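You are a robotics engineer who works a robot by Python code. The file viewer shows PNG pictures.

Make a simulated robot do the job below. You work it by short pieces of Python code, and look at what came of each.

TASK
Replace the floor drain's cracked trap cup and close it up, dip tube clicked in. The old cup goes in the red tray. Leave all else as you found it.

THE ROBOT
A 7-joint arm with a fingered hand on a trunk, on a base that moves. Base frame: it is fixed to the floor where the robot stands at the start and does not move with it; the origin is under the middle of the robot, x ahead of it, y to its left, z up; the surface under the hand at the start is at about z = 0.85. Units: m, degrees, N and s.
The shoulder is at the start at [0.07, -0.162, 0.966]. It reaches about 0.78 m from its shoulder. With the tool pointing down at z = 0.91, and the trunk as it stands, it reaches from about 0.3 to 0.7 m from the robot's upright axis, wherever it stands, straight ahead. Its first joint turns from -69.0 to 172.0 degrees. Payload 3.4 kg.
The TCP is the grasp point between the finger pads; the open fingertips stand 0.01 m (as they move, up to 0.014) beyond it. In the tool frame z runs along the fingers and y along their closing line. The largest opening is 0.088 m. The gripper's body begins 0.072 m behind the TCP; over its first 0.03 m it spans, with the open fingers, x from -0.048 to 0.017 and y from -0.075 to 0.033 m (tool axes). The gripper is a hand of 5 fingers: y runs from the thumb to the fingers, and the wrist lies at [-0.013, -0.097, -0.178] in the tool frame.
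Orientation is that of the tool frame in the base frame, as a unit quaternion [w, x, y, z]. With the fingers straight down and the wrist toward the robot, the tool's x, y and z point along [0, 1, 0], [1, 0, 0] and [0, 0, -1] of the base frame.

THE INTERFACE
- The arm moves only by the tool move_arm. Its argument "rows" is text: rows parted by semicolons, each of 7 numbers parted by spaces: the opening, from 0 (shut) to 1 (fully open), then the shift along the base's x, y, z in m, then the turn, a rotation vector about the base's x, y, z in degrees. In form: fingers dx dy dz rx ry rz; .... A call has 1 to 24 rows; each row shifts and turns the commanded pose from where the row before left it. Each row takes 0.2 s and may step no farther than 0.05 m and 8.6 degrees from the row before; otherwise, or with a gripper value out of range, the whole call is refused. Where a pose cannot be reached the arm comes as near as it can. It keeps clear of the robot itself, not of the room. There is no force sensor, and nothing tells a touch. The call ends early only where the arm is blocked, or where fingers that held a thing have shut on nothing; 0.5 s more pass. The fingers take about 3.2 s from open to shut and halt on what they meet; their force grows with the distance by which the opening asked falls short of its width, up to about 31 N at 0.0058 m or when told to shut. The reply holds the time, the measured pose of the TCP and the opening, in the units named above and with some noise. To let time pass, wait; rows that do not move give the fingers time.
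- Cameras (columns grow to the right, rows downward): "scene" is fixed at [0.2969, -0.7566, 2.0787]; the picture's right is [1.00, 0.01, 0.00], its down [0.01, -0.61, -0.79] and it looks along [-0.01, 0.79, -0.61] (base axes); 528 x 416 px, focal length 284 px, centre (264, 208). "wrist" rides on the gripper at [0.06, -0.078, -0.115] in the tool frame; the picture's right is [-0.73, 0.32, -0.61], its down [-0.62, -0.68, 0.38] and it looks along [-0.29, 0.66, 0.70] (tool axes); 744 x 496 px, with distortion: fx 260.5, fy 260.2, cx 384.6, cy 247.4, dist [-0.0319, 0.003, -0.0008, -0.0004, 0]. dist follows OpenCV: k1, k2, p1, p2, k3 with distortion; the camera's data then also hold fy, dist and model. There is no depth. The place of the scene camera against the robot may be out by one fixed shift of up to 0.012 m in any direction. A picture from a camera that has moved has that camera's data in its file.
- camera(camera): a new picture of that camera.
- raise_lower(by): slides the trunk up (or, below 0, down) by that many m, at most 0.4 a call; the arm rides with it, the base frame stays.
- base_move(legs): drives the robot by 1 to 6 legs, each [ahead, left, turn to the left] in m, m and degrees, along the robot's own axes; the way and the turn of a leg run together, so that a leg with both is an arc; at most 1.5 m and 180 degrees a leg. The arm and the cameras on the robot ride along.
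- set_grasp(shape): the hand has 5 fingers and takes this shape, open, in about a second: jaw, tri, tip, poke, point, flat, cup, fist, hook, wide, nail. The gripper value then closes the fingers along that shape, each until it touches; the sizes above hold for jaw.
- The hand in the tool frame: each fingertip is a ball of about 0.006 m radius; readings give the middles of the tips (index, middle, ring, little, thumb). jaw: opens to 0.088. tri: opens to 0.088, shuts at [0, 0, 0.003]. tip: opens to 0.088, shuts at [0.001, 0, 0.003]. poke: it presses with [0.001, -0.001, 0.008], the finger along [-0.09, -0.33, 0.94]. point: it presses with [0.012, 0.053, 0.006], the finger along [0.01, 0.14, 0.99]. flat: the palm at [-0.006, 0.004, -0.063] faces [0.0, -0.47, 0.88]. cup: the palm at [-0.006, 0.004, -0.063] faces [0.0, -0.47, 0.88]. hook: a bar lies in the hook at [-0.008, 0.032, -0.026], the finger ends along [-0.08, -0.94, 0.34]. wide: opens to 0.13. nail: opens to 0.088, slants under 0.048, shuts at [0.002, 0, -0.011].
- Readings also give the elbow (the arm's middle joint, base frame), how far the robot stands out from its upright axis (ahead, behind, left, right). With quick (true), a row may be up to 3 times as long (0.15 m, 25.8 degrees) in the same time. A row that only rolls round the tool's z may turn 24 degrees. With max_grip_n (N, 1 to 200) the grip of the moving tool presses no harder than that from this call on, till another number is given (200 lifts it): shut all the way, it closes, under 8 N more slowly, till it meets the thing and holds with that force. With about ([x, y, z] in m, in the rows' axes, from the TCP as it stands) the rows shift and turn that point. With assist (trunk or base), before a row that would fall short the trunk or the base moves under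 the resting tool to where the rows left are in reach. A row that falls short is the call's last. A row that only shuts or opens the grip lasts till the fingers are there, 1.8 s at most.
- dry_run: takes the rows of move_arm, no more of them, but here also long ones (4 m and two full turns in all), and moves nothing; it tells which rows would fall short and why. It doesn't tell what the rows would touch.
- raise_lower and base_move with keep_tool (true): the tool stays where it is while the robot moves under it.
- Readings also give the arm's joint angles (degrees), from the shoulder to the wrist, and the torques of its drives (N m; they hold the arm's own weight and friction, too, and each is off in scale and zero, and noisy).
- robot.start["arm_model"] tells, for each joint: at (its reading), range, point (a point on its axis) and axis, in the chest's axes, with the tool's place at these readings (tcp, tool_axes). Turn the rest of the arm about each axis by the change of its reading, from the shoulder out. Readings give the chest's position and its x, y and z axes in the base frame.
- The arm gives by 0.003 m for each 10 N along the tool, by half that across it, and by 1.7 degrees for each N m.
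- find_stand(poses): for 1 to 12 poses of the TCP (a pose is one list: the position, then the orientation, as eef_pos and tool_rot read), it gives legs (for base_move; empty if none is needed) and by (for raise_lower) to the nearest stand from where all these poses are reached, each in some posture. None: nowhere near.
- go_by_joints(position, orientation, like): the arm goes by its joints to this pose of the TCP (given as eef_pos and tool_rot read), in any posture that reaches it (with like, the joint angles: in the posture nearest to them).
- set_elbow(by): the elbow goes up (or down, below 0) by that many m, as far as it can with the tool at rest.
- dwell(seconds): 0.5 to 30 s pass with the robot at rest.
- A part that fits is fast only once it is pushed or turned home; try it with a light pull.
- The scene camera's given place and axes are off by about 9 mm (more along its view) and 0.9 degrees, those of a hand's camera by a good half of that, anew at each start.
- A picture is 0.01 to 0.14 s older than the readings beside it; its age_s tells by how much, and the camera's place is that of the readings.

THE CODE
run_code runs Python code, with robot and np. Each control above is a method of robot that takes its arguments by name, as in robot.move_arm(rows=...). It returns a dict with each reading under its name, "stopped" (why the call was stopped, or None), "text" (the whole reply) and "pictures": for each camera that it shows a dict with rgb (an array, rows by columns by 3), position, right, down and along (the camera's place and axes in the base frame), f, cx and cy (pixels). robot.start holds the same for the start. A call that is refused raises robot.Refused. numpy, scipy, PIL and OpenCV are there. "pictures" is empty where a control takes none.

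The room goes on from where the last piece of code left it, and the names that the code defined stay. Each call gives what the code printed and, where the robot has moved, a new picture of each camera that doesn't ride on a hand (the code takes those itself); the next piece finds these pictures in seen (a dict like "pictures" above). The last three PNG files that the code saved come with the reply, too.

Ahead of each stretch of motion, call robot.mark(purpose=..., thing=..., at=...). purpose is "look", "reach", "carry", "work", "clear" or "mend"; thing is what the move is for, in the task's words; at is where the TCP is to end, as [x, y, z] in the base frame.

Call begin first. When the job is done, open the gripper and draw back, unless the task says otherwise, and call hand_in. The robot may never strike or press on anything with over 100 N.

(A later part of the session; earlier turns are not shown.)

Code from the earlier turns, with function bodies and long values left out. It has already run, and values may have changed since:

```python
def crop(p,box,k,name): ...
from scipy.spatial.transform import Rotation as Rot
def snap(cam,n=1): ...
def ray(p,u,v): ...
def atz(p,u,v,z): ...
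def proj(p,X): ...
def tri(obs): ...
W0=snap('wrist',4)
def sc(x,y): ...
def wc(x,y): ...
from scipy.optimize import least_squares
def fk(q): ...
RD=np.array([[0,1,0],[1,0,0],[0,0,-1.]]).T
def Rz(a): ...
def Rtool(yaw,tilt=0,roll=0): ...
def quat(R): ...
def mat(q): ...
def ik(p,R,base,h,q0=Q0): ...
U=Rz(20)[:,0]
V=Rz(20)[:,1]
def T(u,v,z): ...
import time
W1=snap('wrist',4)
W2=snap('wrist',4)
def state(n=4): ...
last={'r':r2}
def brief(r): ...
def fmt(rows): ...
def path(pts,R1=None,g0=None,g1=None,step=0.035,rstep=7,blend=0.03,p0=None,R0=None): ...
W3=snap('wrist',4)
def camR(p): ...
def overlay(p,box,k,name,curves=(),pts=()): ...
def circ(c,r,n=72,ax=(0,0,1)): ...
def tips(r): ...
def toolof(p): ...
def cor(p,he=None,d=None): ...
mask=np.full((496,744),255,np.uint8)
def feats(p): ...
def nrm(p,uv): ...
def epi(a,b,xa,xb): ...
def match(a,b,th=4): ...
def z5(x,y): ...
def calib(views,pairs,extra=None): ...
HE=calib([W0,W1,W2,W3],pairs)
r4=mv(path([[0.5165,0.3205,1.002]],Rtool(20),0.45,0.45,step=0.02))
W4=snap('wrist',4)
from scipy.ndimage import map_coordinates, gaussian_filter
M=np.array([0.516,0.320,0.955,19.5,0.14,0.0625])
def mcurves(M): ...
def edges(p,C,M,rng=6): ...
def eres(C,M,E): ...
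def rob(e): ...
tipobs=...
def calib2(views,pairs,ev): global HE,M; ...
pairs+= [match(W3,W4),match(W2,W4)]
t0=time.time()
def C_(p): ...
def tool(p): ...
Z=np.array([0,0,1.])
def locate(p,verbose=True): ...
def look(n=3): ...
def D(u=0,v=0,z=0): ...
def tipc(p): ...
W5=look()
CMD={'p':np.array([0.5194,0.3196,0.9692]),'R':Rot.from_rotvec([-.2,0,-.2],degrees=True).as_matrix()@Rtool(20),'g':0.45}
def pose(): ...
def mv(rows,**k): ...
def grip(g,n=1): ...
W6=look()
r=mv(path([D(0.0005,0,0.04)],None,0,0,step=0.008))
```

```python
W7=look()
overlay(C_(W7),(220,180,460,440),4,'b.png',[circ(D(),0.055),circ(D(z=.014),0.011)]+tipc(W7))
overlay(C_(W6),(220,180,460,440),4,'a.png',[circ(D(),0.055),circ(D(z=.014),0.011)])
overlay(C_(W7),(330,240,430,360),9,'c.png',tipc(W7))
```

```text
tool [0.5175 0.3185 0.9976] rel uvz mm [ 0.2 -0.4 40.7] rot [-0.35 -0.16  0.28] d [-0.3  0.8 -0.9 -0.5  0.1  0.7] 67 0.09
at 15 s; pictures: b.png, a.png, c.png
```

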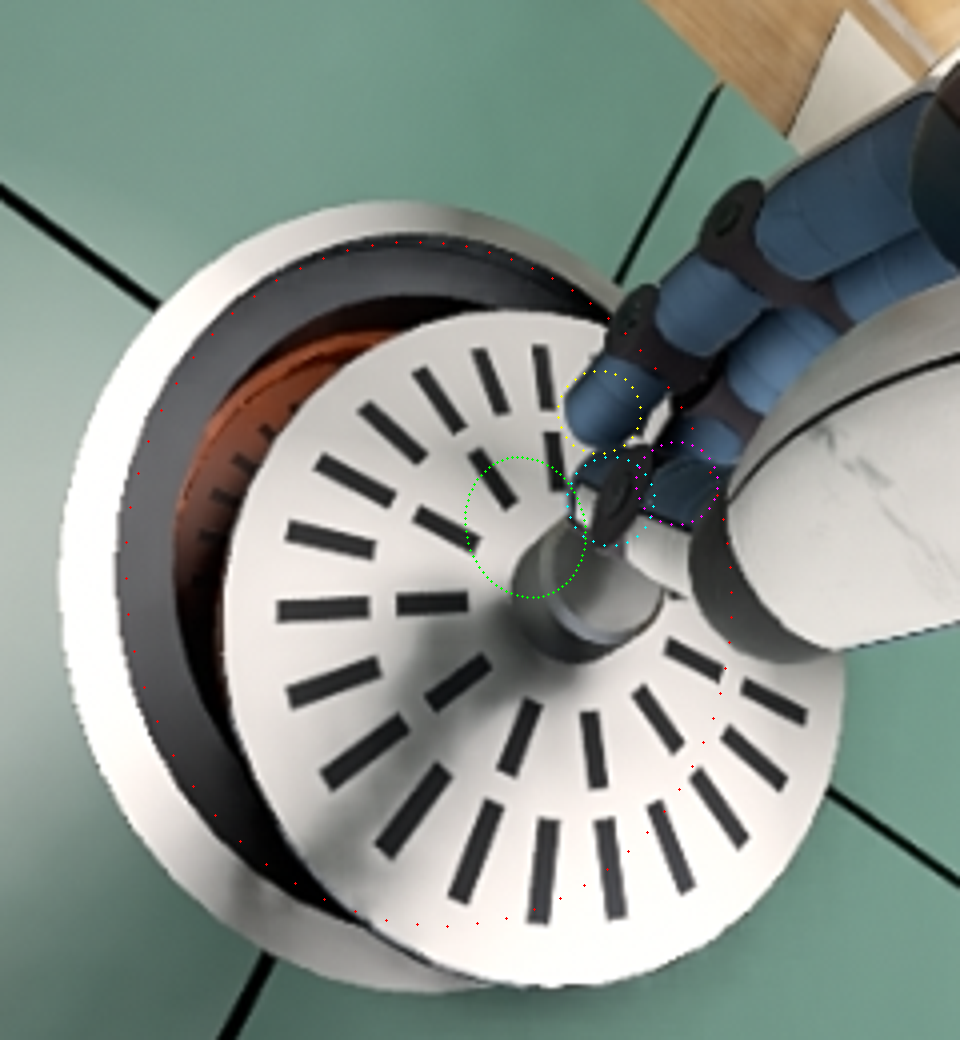

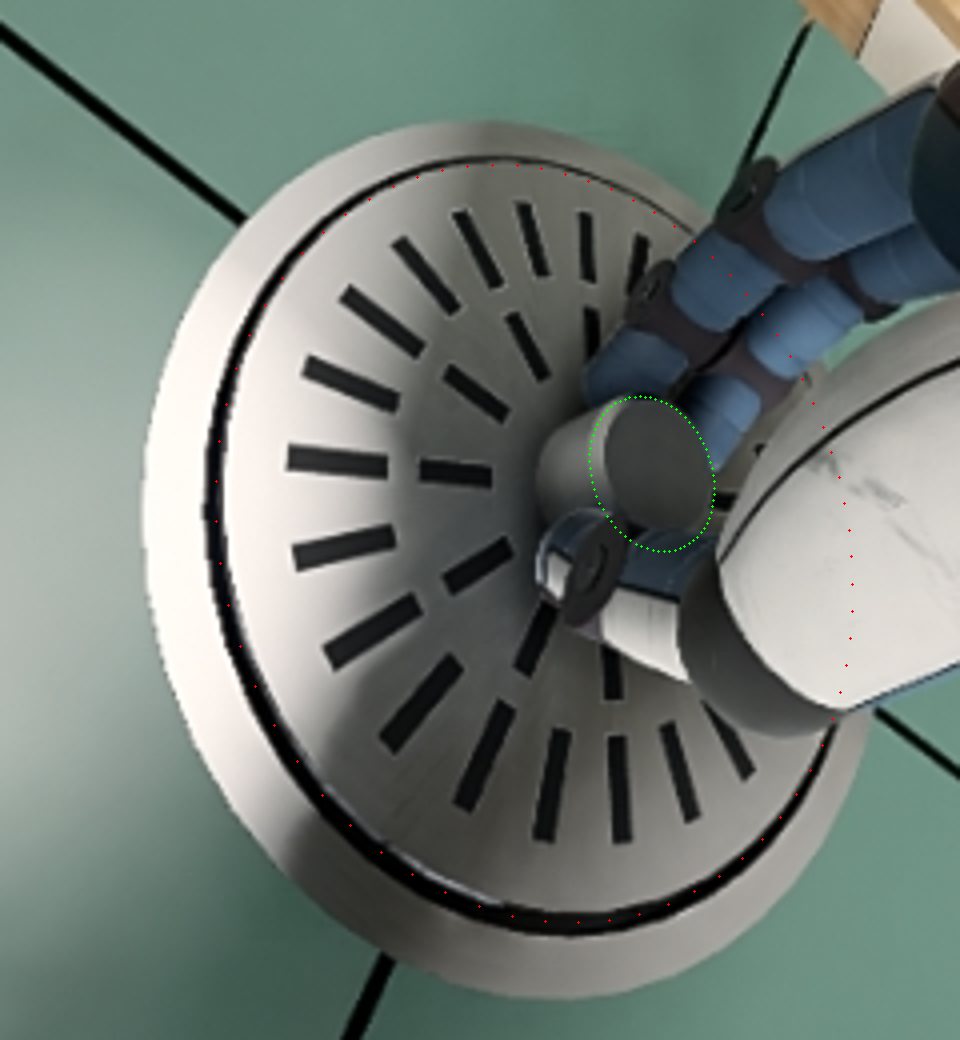

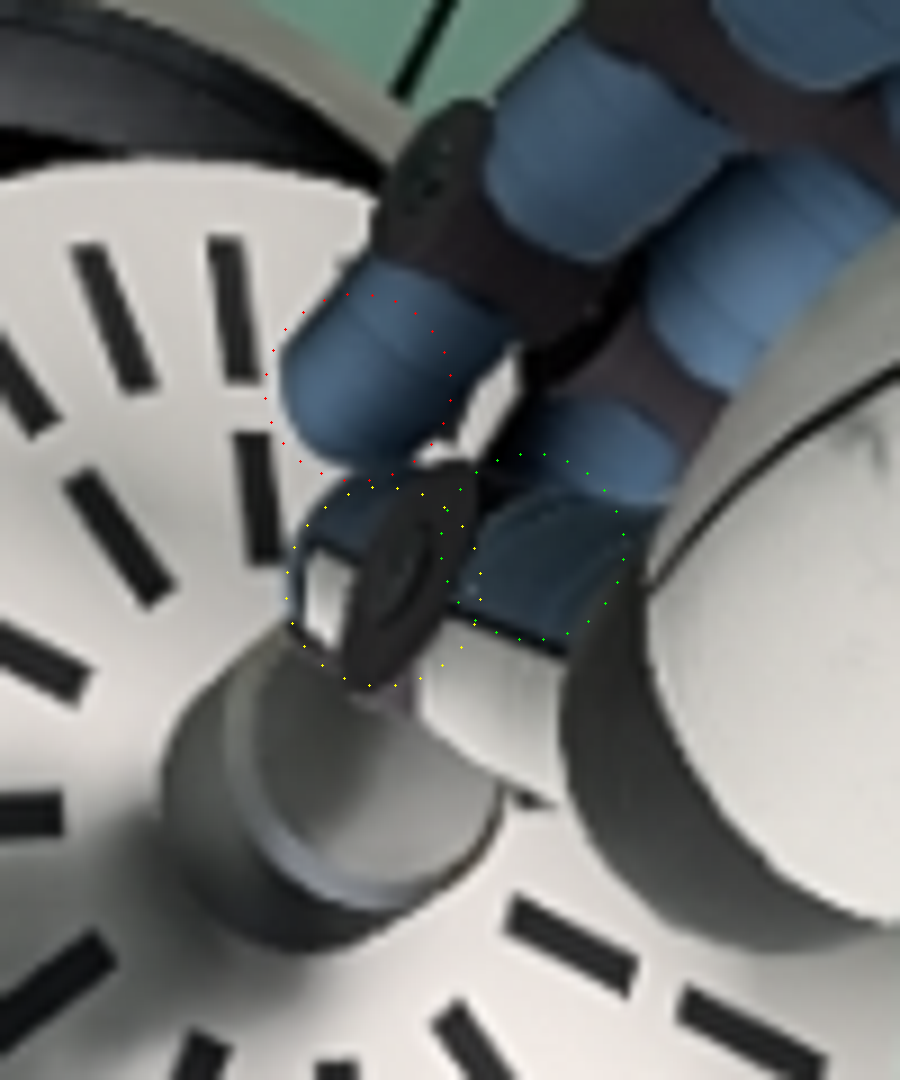

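```python
def cp(box,k,pts): return np.array(pts,float)/k+np.array(box[:2])-.5
def cres(C,uv,c,r,ax):
    ax=np.array(ax,float);ax/=np.linalg.norm(ax)
    d=nrm(C,uv)@camR(C).T; s=((c-C['position'])@ax)/(d@ax); X=C['position']+d*s[:,None]
    return np.linalg.norm(X-c,axis=1)-r
def snapedge(p,c,r,ax=(0,0,1),rng=3,ch=None,n=90,th=5):
    C=C_(p);X=circ(c,r,n,ax);uv=proj(C,X);nn=proj(C,c+(X-c)*1.01)-uv
    tg=np.roll(uv,-1,0)-np.roll(uv,1,0);tg/=np.linalg.norm(tg,axis=1)[:,None];N=np.c_[-tg[:,1],tg[:,0]];N*=np.sign(np.sum(N*nn,1))[:,None]
    im=p['rgb'].astype(float);G=gaussian_filter(im.mean(2) if ch is None else im@np.array(ch,float),.6);s=np.arange(-rng,rng+.01,.1);o=[]
    for i in range(n):
        q=uv[i]+np.outer(s,N[i]);g=-np.gradient(map_coordinates(G,[q[:,1],q[:,0]],order=3,prefilter=False))*10;j=g.argmax()
        if g[j]>th and 0<j<len(s)-1:o.append(q[j])
    return np.array(o)
def fitcirc(p,uv,c,r,tilt=True):
    C=C_(p)
    x=least_squares(lambda x:np.r_[cres(C,uv,x[:3],r,[x[3],x[4],1])/0.0004,x[3:]*(1 if tilt else 1e4)],np.r_[c,0,0],loss='soft_l1',x_scale=[1e-3]*3+[.02]*2).x
    x=least_squares(lambda x:np.r_[cres(C,uv,x[:3],r,[x[3],x[4],1])/0.0003,x[3:]*(1 if tilt else 1e4)],x,loss='cauchy',x_scale=[1e-3]*3+[.02]*2).x
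    ax=np.array([x[3],x[4],1]);return x[:3],ax/np.linalg.norm(ax)
def rel(p): return (Rz(20).T@(p-M[:3])*1000).round(1)
def reld(ax): return np.degrees(Rz(20).T@ax)[:2].round(1)
B=(220,180,460,440)
uv=cp(B,4,[(520,310),(400,333),(300,405),(240,520),(223,640),(250,780),(320,888),(430,963),(700,950),(800,840),(843,700)])
c,ax=fitcirc(W7,uv,D(),0.055);print(rel(c),reld(ax))
uv=snapedge(W7,c,0.055,ax);c,ax=fitcirc(W7,uv,c,0.055);print(rel(c),reld(ax),len(uv))
GC,GA=c,ax
overlay(C_(W7),B,4,'b.png',[circ(c,0.055,72,ax),circ(c+ax*.014,0.011,40,ax),circ(c,0.011,40,ax),circ(D(),0.0562),circ(D(z=-.004),0.0562),circ(D(z=-.004),0.048)])
```

```text
[ -1.4 -17.    5. ] [-0.7 11.1]
[ -0.8 -17.    4.6] [ 0.2 11.9] 68
at 15 s; pictures: b.png
```

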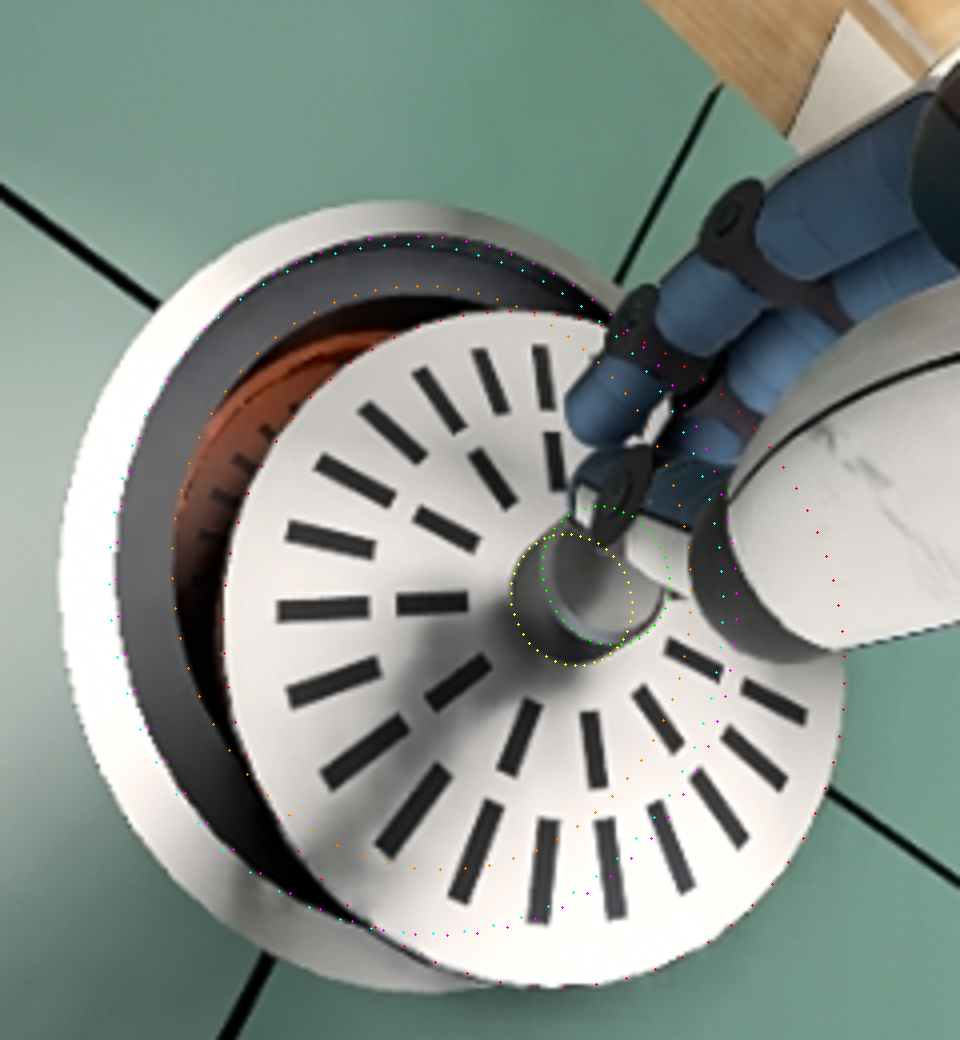

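```python
def sync(p): t,R=tool(p);CMD['p']=t.copy();CMD['R']=R.copy()
def align(ax):
    w=np.cross(Z,ax);n=np.linalg.norm(w)
    return np.eye(3) if n<1e-9 else Rot.from_rotvec(w/n*np.arcsin(n)).as_matrix()
sync(W7)
Rg=align(GA)@Rtool(20);pg=GC+GA*0.0095-Rg@np.array([0.0005,0.002,0])
robot.mark(purpose="mend",thing="floor drain's grate",at=list(pg))
r=mv(path([pg+GA*0.022],Rg,0.45,0.45,step=0.005)+grip(0.45))
r=mv(path([pg],Rg,0.45,0.45,step=0.008));print(r['fingertips'])
W8=look()
def grate(p,c,ax):
    for k in (5,3):
        uv=snapedge(p,c,0.055,ax,rng=k);c,ax=fitcirc(p,uv,c,0.055)
    t,R=tool(p);print('grate',rel(c),reld(ax),len(uv),'in tool',(R.T@(c-t)*1000).round(1),np.degrees(R.T@ax)[:2].round(1));return c,ax
c,ax=grate(W8,GC,GA)
overlay(C_(W8),(290,220,430,380),6,'b.png',tipc(W8)+[circ(c+ax*.014,0.011,40,ax),circ(c,0.011,40,ax)])
```

```text
t 16.2 pos [0.5182, 0.3079, 0.9939] rot [0.086, 0.57, 0.815, -0.063] gap 0.0391 stopped None
  q [115.2, 34.8, -123.8, 109.1, 62.5, -66.5, 78.9] tau [16.13, -0.77, 4.07, -1.09, -0.34, -0.09, 0.21]
  cmd rel uvz [ -2.7 -10.9  35.6] meas [ -2.8 -10.6  37. ]
t 17.5 pos [0.52, 0.3048, 0.974] rot [0.086, 0.57, 0.814, -0.062] gap 0.039 stopped None
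  q [112.6, 35.3, -124.5, 109.3, 59.1, -65.8, 80.6] tau [13.45, 0.41, 2.72, -0.11, -0.02, 0.01, 0.05]
  cmd rel uvz [ -2.8 -15.5  14.1] meas [ -2.2 -14.1  17.1]
[[0.0071, 0.0243, 0.0029], [-0.0063, 0.025, 0.0032], [-0.021, -0.0062, -0.0458], [-0.0298, -0.0073, -0.052], [0.0003, -0.0264, 0.002]]
tool [0.519  0.3043 0.9732] rel uvz mm [ -3.3 -14.3  16.3] rot [-11.51  -4.11  -0.16] d [ 0.6  0.7 -0.8  0.  -0.1 -1.7] 71 0.1
grate [ -0.8 -16.8   4.6] [ 0.4 11.7] 63 in tool [-0.   2.5 11.9] [-0.4  0.3]
at 17 s; pictures: scene, b.png
```

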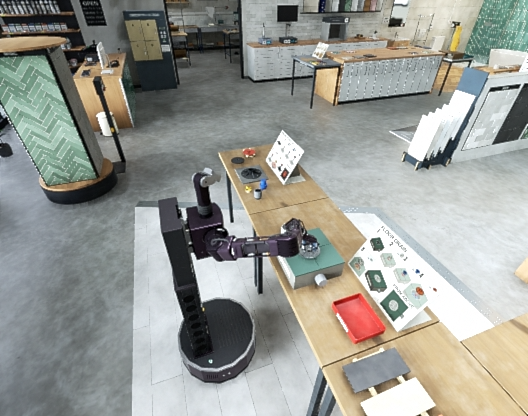

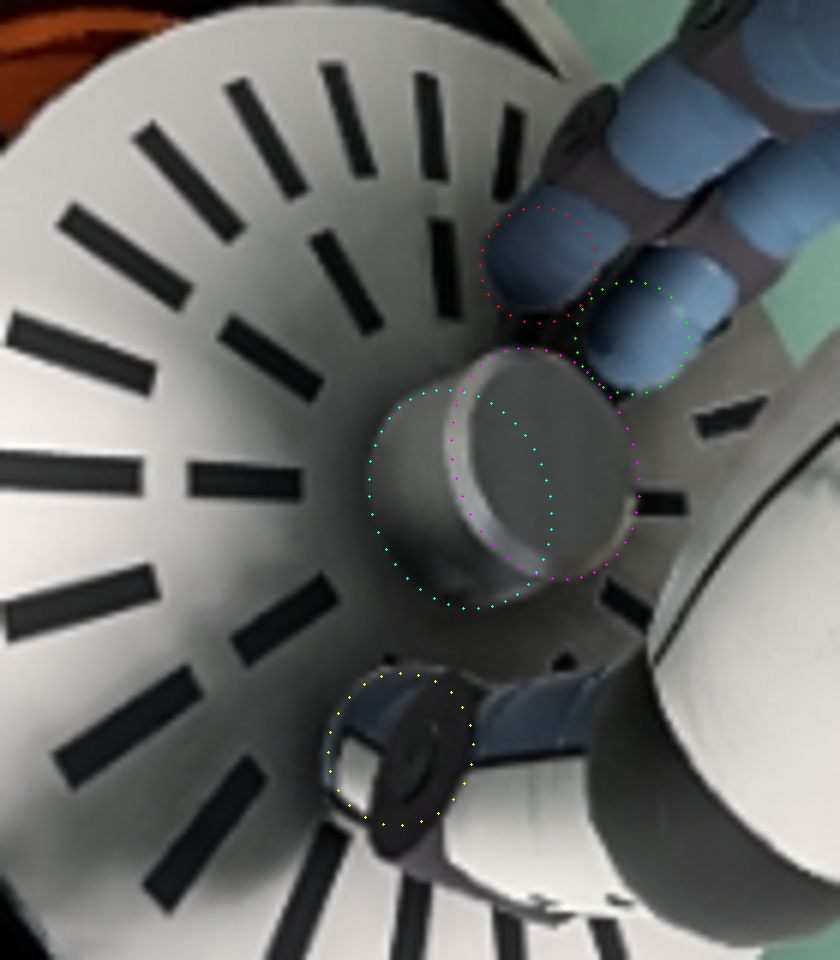

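```python
r=mv(path([pg+GA*0.0018],Rg,0.4,0.3)+grip(0,2),max_grip_n=8); print(r['fingertips'])
W9=look(); c,ax=grate(W9,GC,GA)
overlay(C_(W9),(290,220,430,380),6,'a.png',tipc(W9)+[circ(c+ax*.014,0.011,40,ax),circ(c,0.011,40,ax)])
```

```text
t 19.0 pos [0.5195, 0.3049, 0.9737] rot [0.086, 0.571, 0.814, -0.063] gap 0.0214 stopped None
  q [112.6, 35.2, -124.4, 109.3, 59.2, -65.9, 80.6] tau [17.17, -0.51, 3.4, -1.14, -0.26, -0.06, 0.09]
  cmd rel uvz [ -2.7 -15.1  15.8] meas [ -2.6 -13.9  16.8]
[[0.0071, 0.0171, 0.0033], [-0.0073, 0.0158, 0.002], [-0.0219, -0.0052, -0.053], [-0.0312, -0.0059, -0.0581], [0.0014, -0.0139, 0.0022]]
tool [0.5185 0.3044 0.9729] rel uvz mm [ -3.7 -14.   16. ] rot [-11.53  -4.01  -0.19] d [ 0.6  0.6 -0.8 -0.  -0.  -1.7] 71 0.1
grate [ -0.5 -16.8   4.6] [-0.1 11.6] 63 in tool [-0.4  3.3 11.7] [-0.5 -0.3]
at 19 s; pictures: scene, a.png
```

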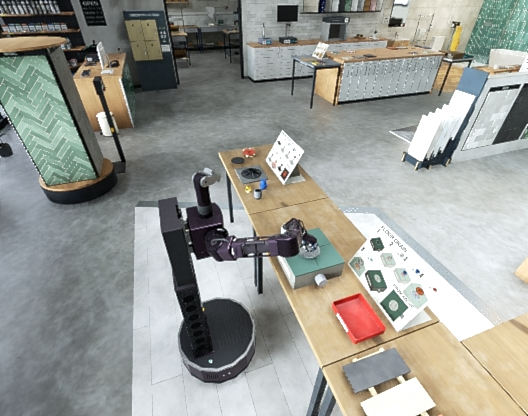

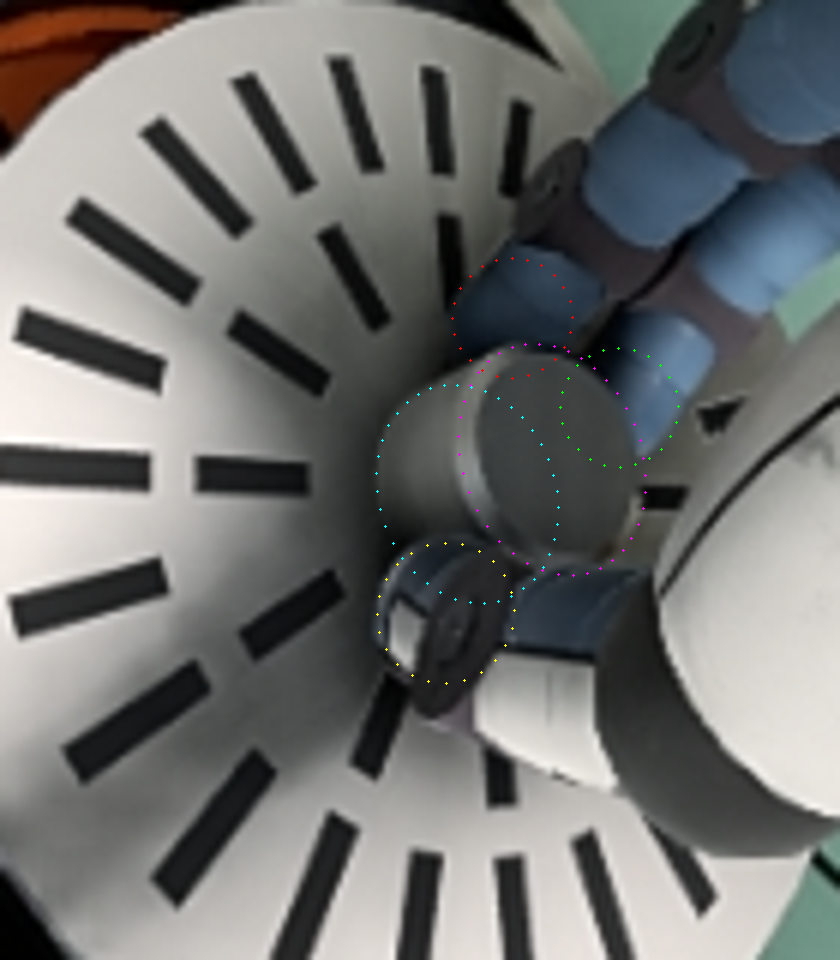

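```python
robot.mark(purpose="carry",thing="floor drain's grate",at=list(D(.083,.083,.015)))
r=mv(path([D(-.002,-.015,.027)],Rtool(20),0,0,step=0.008,rstep=5)); print(r['fingertips'])
W10=look(); t,R=tool(W10); c,ax=grate(W10,t+R@[-.0004,.0033,.0117],-R[:,2])
overlay(C_(W10),(220,180,460,440),4,'a.png',tipc(W10)+[circ(c+ax*.014,0.011,40,ax),circ(c,0.055,72,ax)])
```

```text
t 20.3 pos [0.5194, 0.3038, 0.9845] rot [0.002, 0.573, 0.82, -0.001] gap 0.02 stopped None
  q [112.9, 42.5, -122.4, 110.3, 61.3, -56.7, 79.9] tau [18.15, -1.58, 4.65, -0.72, -0.41, 0.09, 0.21]
  cmd rel uvz [ -2. -15.  27.] meas [ -3.1 -14.9  27.6]
[[0.0071, 0.0171, 0.0033], [-0.008, 0.0157, 0.0033], [-0.0214, -0.0035, -0.0546], [-0.0312, -0.0055, -0.059], [0.0002, -0.0129, 0.0019]]
tool [0.5199 0.3043 0.9838] rel uvz mm [ -2.5 -14.5  26.9] rot [-0.2  -0.15 -0.04] d [-0.1  0.5 -1.7 -0.2  0.1  0. ] 70 0.09
grate [  1.  -15.   14.1] [ 0.2 -0.6] 62 in tool [-0.4  3.5 12.8] [-0.8  0.2]
at 20 s; pictures: scene, a.png
```

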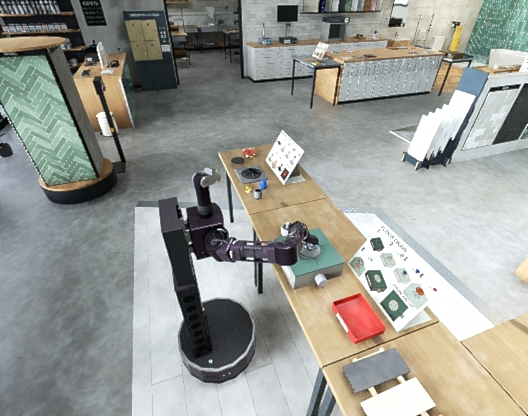

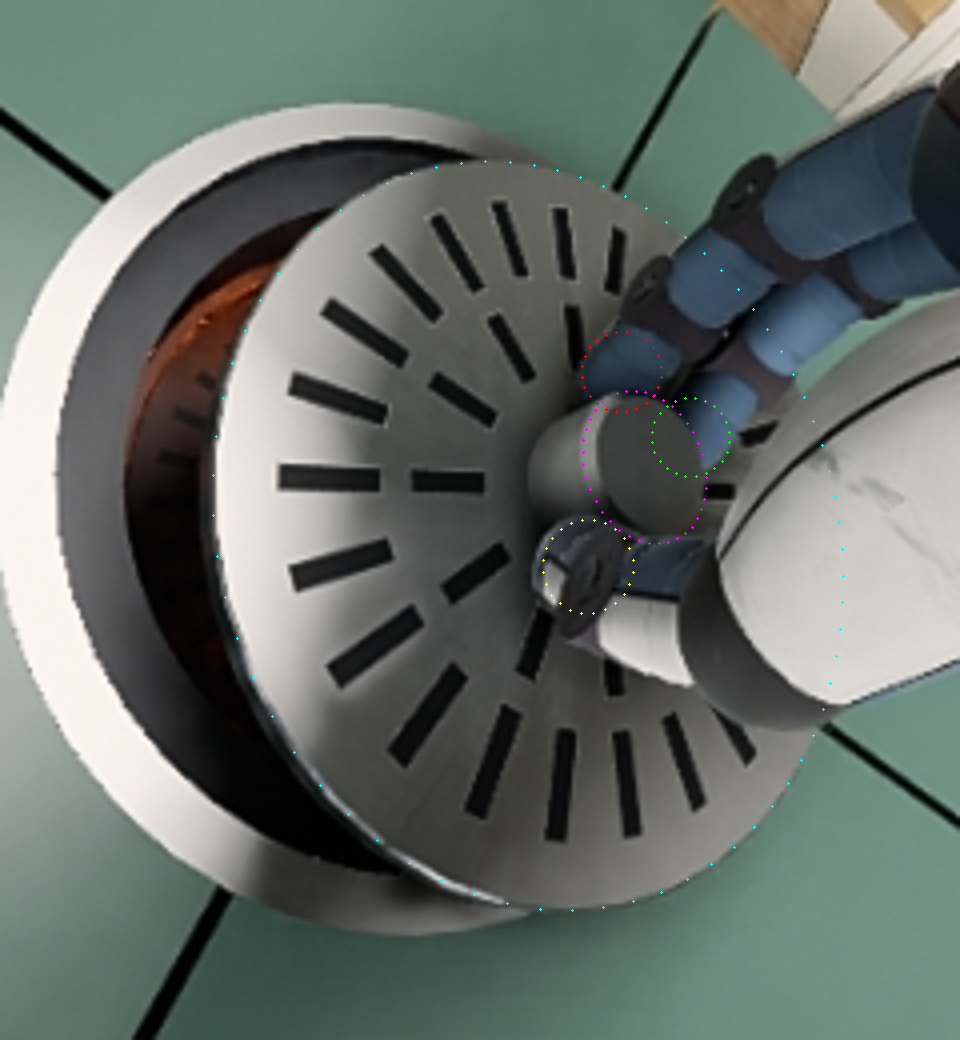

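```python
r=mv(path([D(.01,0,.034),D(.0825,.086,.034),D(.0825,.086,.0175)],Rtool(20),0,0,step=0.02,blend=.02)); print(r['fingertips'])
W11=look(); t,R=tool(W11); c,ax=grate(W11,t+R@[-.0004,.0035,.0128],-R[:,2])
overlay(C_(W11),(200,150,560,496),3,'a.png',tipc(W11)+[circ(c+ax*.014,0.011,40,ax),circ(c,0.055,72,ax)])
```

```text
t 22.7 pos [0.5657, 0.4279, 0.9774] rot [-0.001, 0.574, 0.819, 0.0] gap 0.0179 stopped None
  q [104.4, 19.5, -117.1, 80.4, 70.4, -54.1, 73.0] tau [20.96, 1.19, 4.12, -0.59, -0.22, 0.21, 0.27]
  cmd rel uvz [82.5 86.  17.5] meas [82.9 85.9 20.5]
[[0.0066, 0.0152, 0.003], [-0.008, 0.0157, 0.0033], [-0.0214, -0.0035, -0.0546], [-0.0312, -0.0055, -0.059], [0.0002, -0.0129, 0.0019]]
tool [0.5664 0.4285 0.9752] rel uvz mm [83.7 86.3 18.2] rot [ 0.17 -0.07  0.11] d [ 0.3  0.4 -2.3 -0.3 -0.6  0.5] 41 0.2
grate [87.1 85.7  5.6] [-0.7 -0.6] 57 in tool [-0.6  3.4 12.6] [-0.4 -0.6]
at 23 s; pictures: scene, a.png
```

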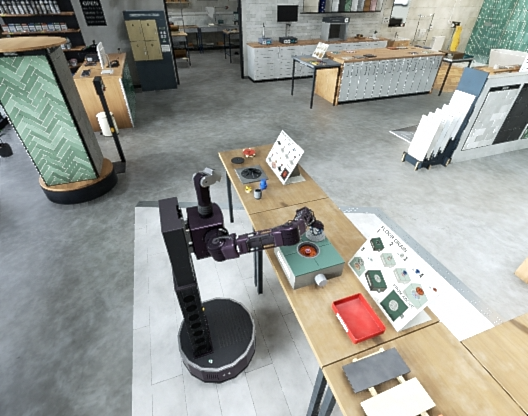

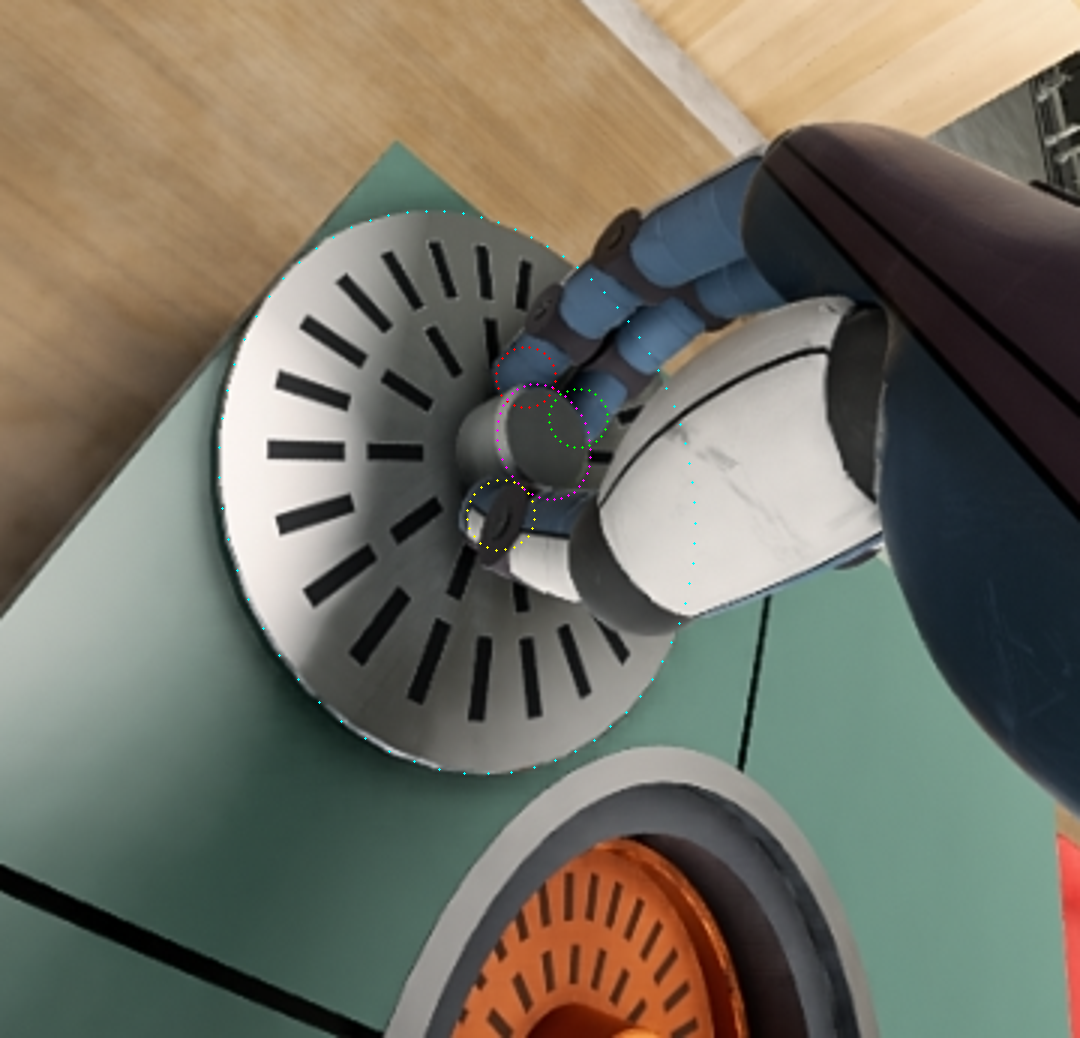

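```python
r=mv(path([D(.0825,.086,.0148)],Rtool(20),0,0)+grip(0.45))
W12=look(); GC,GA=grate(W12,D(.087,.0857,.004),Z)
robot.mark(purpose="reach",thing="floor drain's sieve",at=list(D(-.003,0,-.015)))
r=mv(path([D(.0825,.086,.055),D(-.003,0,.055),D(-.003,0,.028)],Rtool(20),0.45,0.45,step=0.028,blend=.02))
W13=look()
crop(W13,(220,180,460,440),4,'a.png');crop(W12,(200,150,560,496),3,'b.png')
```

```text
t 24.6 pos [0.5647, 0.4291, 0.9762] rot [-0.001, 0.574, 0.819, 0.001] gap 0.0387 stopped None
  q [104.0, 19.4, -117.1, 80.0, 70.3, -53.8, 72.9] tau [16.6, 0.51, 3.16, -0.35, -0.07, 0.08, 0.12]
  cmd rel uvz [82.5 86.  14.8] meas [82.3 87.4 19.3]
tool [0.5664 0.4291 0.9742] rel uvz mm [83.9 86.8 17.3] rot [ 0.31 -0.12  0.06] d [ 0.5  0.5 -1.6 -0.3 -0.5  1.2] 42 0.15
grate [87.2 85.6  5.5] [-0.8 -0.7] 53 in tool [-1.2  3.3 11.7] [-0.4 -0.5]
t 26.8 pos [0.513, 0.3183, 0.9857] rot [-0.001, 0.574, 0.819, 0.0] gap 0.0396 stopped None
  q [112.3, 40.4, -121.5, 110.0, 61.3, -57.3, 81.7] tau [16.2, -1.07, 4.12, -0.83, -0.25, 0.16, 0.1]
  cmd rel uvz [-3. -0. 28.] meas [-4.1  1.  28.8]
tool [0.515  0.3185 0.9838] rel uvz mm [-2.2  0.4 26.9] rot [ 0.19 -0.02 -0.  ] d [-0.1  0.3 -2.  -0.4  0.4 -0.2] 69 0.1
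at 27 s; pictures: scene, a.png, b.png
```

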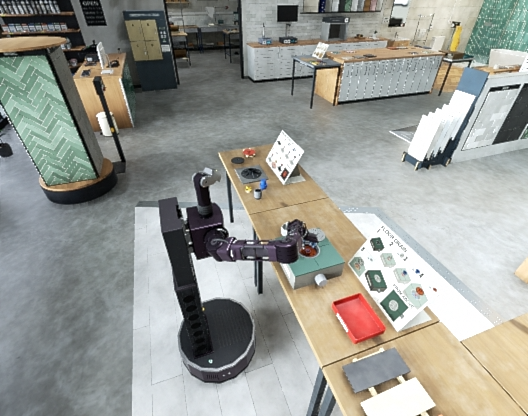

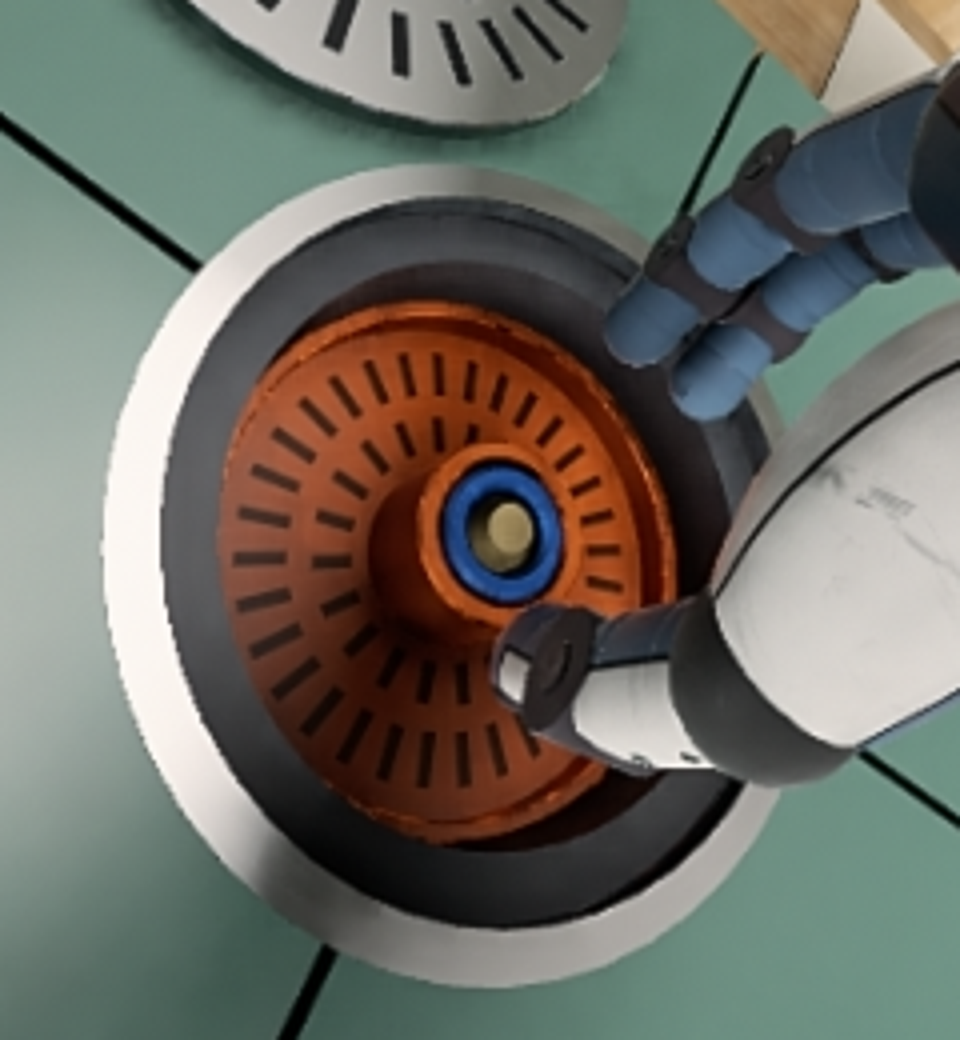

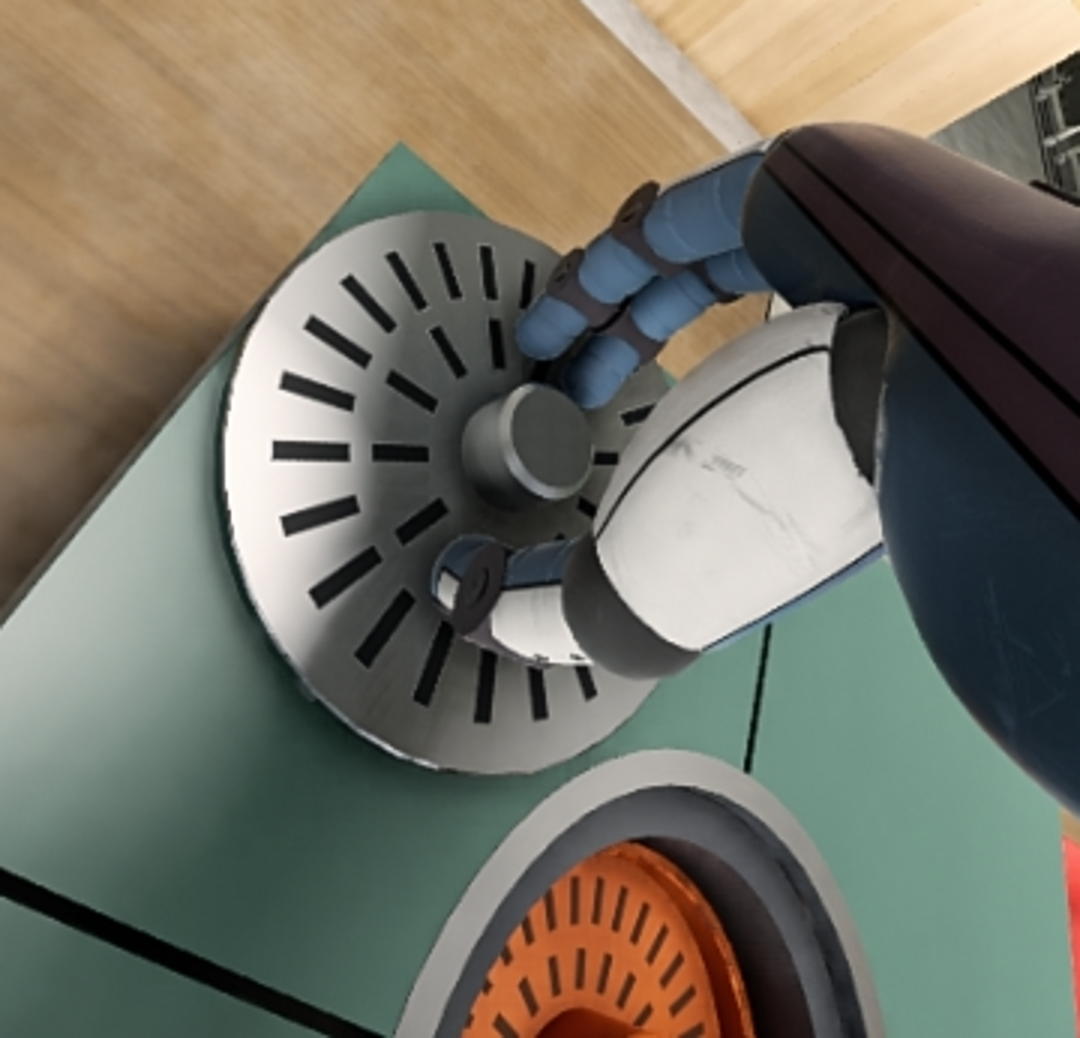

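```python
def fitaxis(p,uv,c0=None,z=-.01,r=.02):
    c0=D() if c0 is None else c0
    s=least_squares(lambda x:cres(C_(p),uv,c0+Z*x[0],x[1],Z)*1000,[z,r],x_scale=1e-3);print('z,r',(s.x*1000).round(1),'res',s.fun.round(1));return s.x
B=(220,180,460,440);cs=[]
for nm,pts in [('hub top',[(418,525),(440,465),(497,444),(555,470),(585,535),(445,595),(490,623)]),
 ('blue top',[(443,530),(460,482),(500,463),(545,485),(563,540),(545,588),(505,603),(460,578)]),
 ('post',[(486,528),(508,502),(533,530),(510,557)]),
 ('hub base',[(369,555),(380,510),(410,483),(380,605),(420,638)]),
 ('sieve rim top outer',[(260,385),(330,322),(420,300),(520,320),(600,380),(655,470),(677,570),(600,780),(520,830),(450,843)]),
 ('sieve floor',[(300,360),(400,326),(500,345),(580,410),(630,510),(640,590),(530,795),(440,822)]),
 ('bore',[(220,560),(240,410),(310,310),(440,258),(560,285),(720,470),(620,805),(490,851),(370,815),(270,710)]),
 ('seat',[(162,560),(190,390),(290,250),(440,197),(600,240),(690,850),(510,929),(330,870),(210,730)])]:
    print(nm,end=' ');z,rr=fitaxis(W13,cp(B,4,pts));cs.append(circ(D(z=z),rr,60))
overlay(C_(W13),(255,220,425,420),6,'a.png',cs)
```

```text
hub top z,r [-10.2  15.4] res [ 0.3  0.2 -0.6 -0.1  0.5 -0.1 -0.3]
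blue top z,r [-10.2  11.5] res [-0.1 -0.3  0.   0.2 -0.2  0.1  0.2  0.1]
post z,r [-8.8  4.5] res [-0.1  0.  -0.   0.1]
hub base z,r [-32.1  14.8] res [-0.3 -0.  -0.   0.2  0.1]
sieve rim top outer z,r [-21.9  45.9] res [-0.7  0.2  0.2  0.4  0.1 -0.3 -0.3  0.1  0.1  0.2]
sieve floor z,r [-30.8  43.6] res [ 0.3  0.6  0.9  0.3 -0.5 -0.7 -0.3 -0.5]
bore z,r [-6.2 47.3] res [-0.   0.4  0.8  0.6 -0.3  0.3 -1.3 -0.1 -0.  -0.3]
seat z,r [ 0.1 56.2] res [-0.  -0.3  0.4  0.4 -0.1 -0.4  0.2 -0.  -0.1]
at 27 s; pictures: a.png
```

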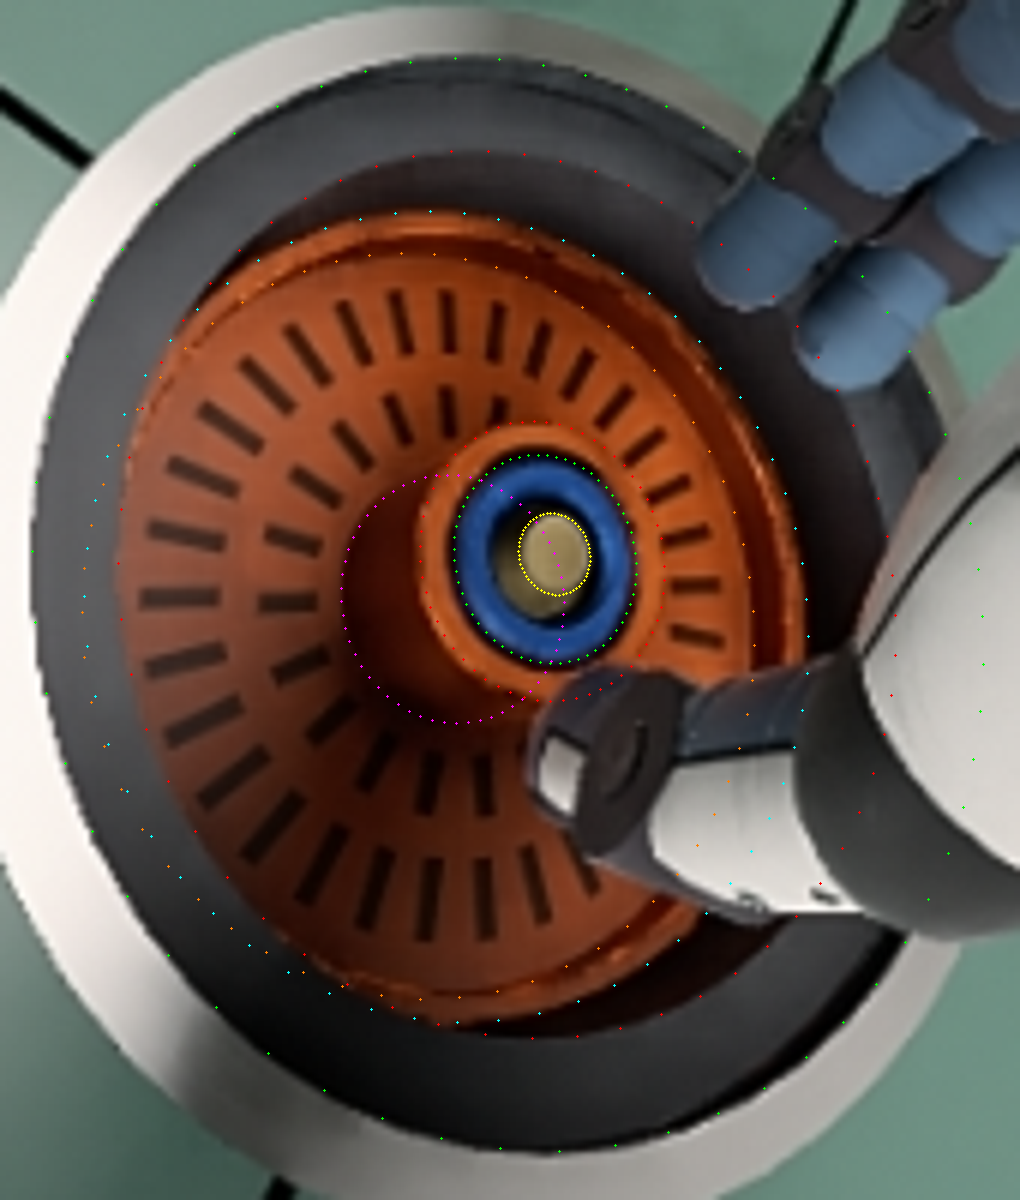

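```python
r=mv(path([D(-.0032,-.0003,-.016)],Rtool(20),0.5,0.5,step=0.012))
W14=look()
t,R=tool(W14)
print('hub in tool',(R.T@(D(z=-.02)-t)*1000).round(1))
overlay(C_(W14),(290,200,440,380),6,'a.png',tipc(W14)+[circ(D(z=-.010),0.015)])
```

```text
t 28.3 pos [0.5148, 0.3165, 0.942] rot [-0.001, 0.574, 0.819, 0.0] gap 0.0431 stopped None
  q [107.0, 39.8, -123.6, 109.2, 54.0, -54.9, 86.3] tau [16.56, 0.82, 4.1, -0.51, -0.35, 0.01, 0.14]
  cmd rel uvz [ -3.2  -0.3 -16. ] meas [ -3.1  -1.4 -14.9]
tool [0.5153 0.3167 0.9406] rel uvz mm [ -2.5  -1.3 -16.3] rot [ 0.11 -0.02 -0.02] d [-0.5  0.6 -0.4  0.7 -0.5 -1. ] 69 0.17
hub in tool [1.3 2.5 3.7]
at 28 s; pictures: scene, a.png
```

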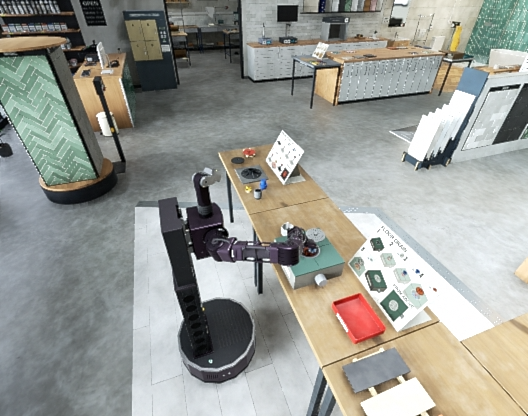

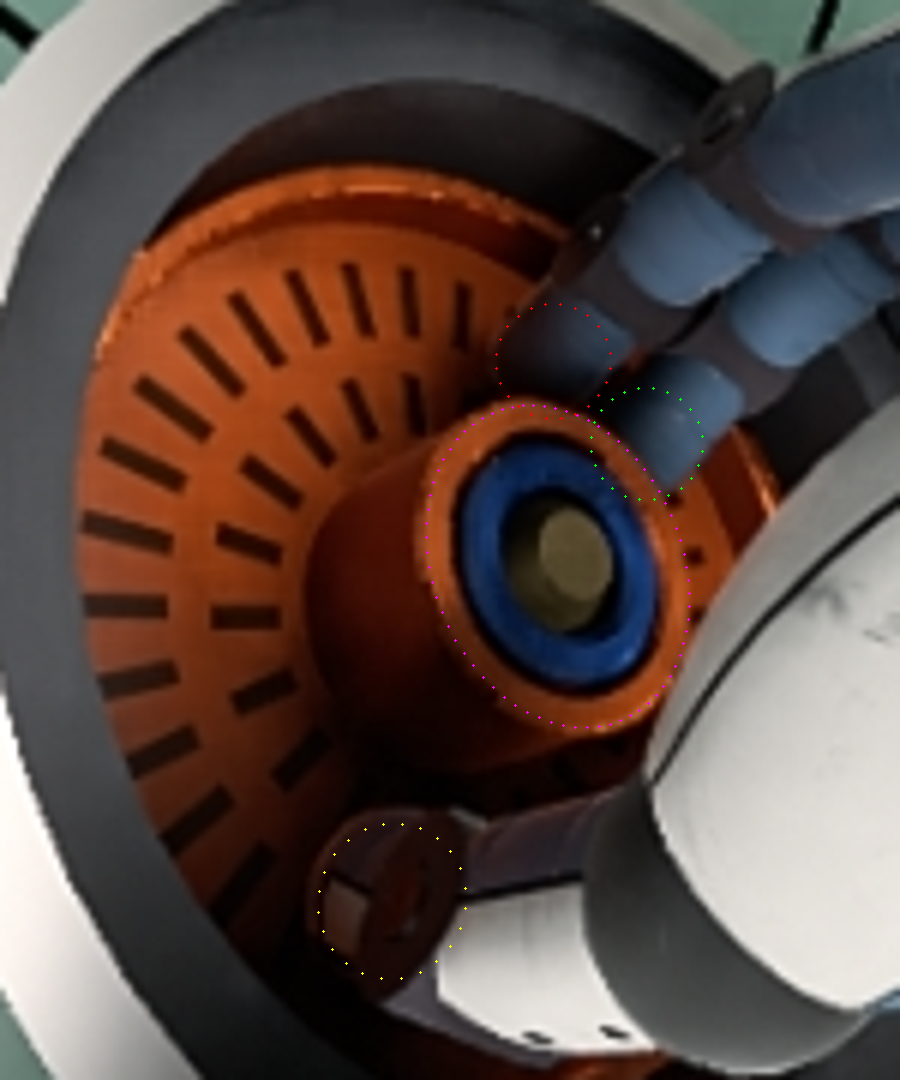

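```python
r=mv(path([D(-.0032,.0008,-.017)],Rtool(20),0.47,0.42)+grip(0,2),max_grip_n=8); print(r['fingertips'])
W15=look(); t,R=tool(W15); print('hub in tool',(R.T@(D(z=-.01)-t)*1000).round(1))
robot.mark(purpose="carry",thing="floor drain's sieve",at=list(D(-.088,-.085,.018)))
r=mv(path([D(-.0032,.0008,.035)],Rtool(20),0,0,step=0.01)); print(r['fingertips'])
W16=look()
crop(W15,(220,180,460,440),4,'a.png');crop(W16,(220,180,460,440),4,'b.png')
```

```text
t 30.4 pos [0.515, 0.3182, 0.9402] rot [-0.001, 0.574, 0.819, 0.0] gap 0.0272 stopped None
  q [106.8, 39.5, -123.5, 109.0, 54.0, -54.9, 86.5] tau [17.32, -0.05, 4.16, 0.15, -0.19, 0.11, 0.14]
  cmd rel uvz [ -3.2   0.8 -17. ] meas [ -2.3   0.2 -16.7]
[[0.007, 0.0178, 0.0023], [-0.0074, 0.0162, 0.003], [-0.0207, -0.0058, -0.0504], [-0.0302, -0.0069, -0.0551], [0.0007, -0.0193, 0.0018]]
tool [0.5155 0.318  0.9391] rel uvz mm [ -1.9  -0.2 -17.8] rot [ 0.17 -0.05 -0.06] d [-1.1  1.4 -1.2 -1.   1.1 -1. ] 62 0.11
hub in tool [ 0.2  1.9 -7.8]
t 32.3 pos [0.5125, 0.3184, 0.9922] rot [-0.001, 0.574, 0.819, 0.0] gap 0.0246 stopped None
  q [112.9, 40.7, -120.6, 110.3, 62.5, -58.3, 80.9] tau [16.4, -0.65, 4.37, -0.63, -0.17, 0.2, 0.15]
  cmd rel uvz [-3.2  0.8 35. ] meas [-4.6  1.2 35.3]
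[[0.0075, 0.0186, 0.0022], [-0.0074, 0.0162, 0.003], [-0.0208, -0.0049, -0.055], [-0.0304, -0.0037, -0.0591], [-0.0011, -0.0192, 0.0018]]
tool [0.5134 0.3188 0.9921] rel uvz mm [-3.6  1.3 35.1] rot [ 0.15 -0.   -0.01] d [-0.1 -0.1 -1.6 -0.2  0.2  0.6] 66 0.1
at 32 s; pictures: scene, a.png, b.png
```

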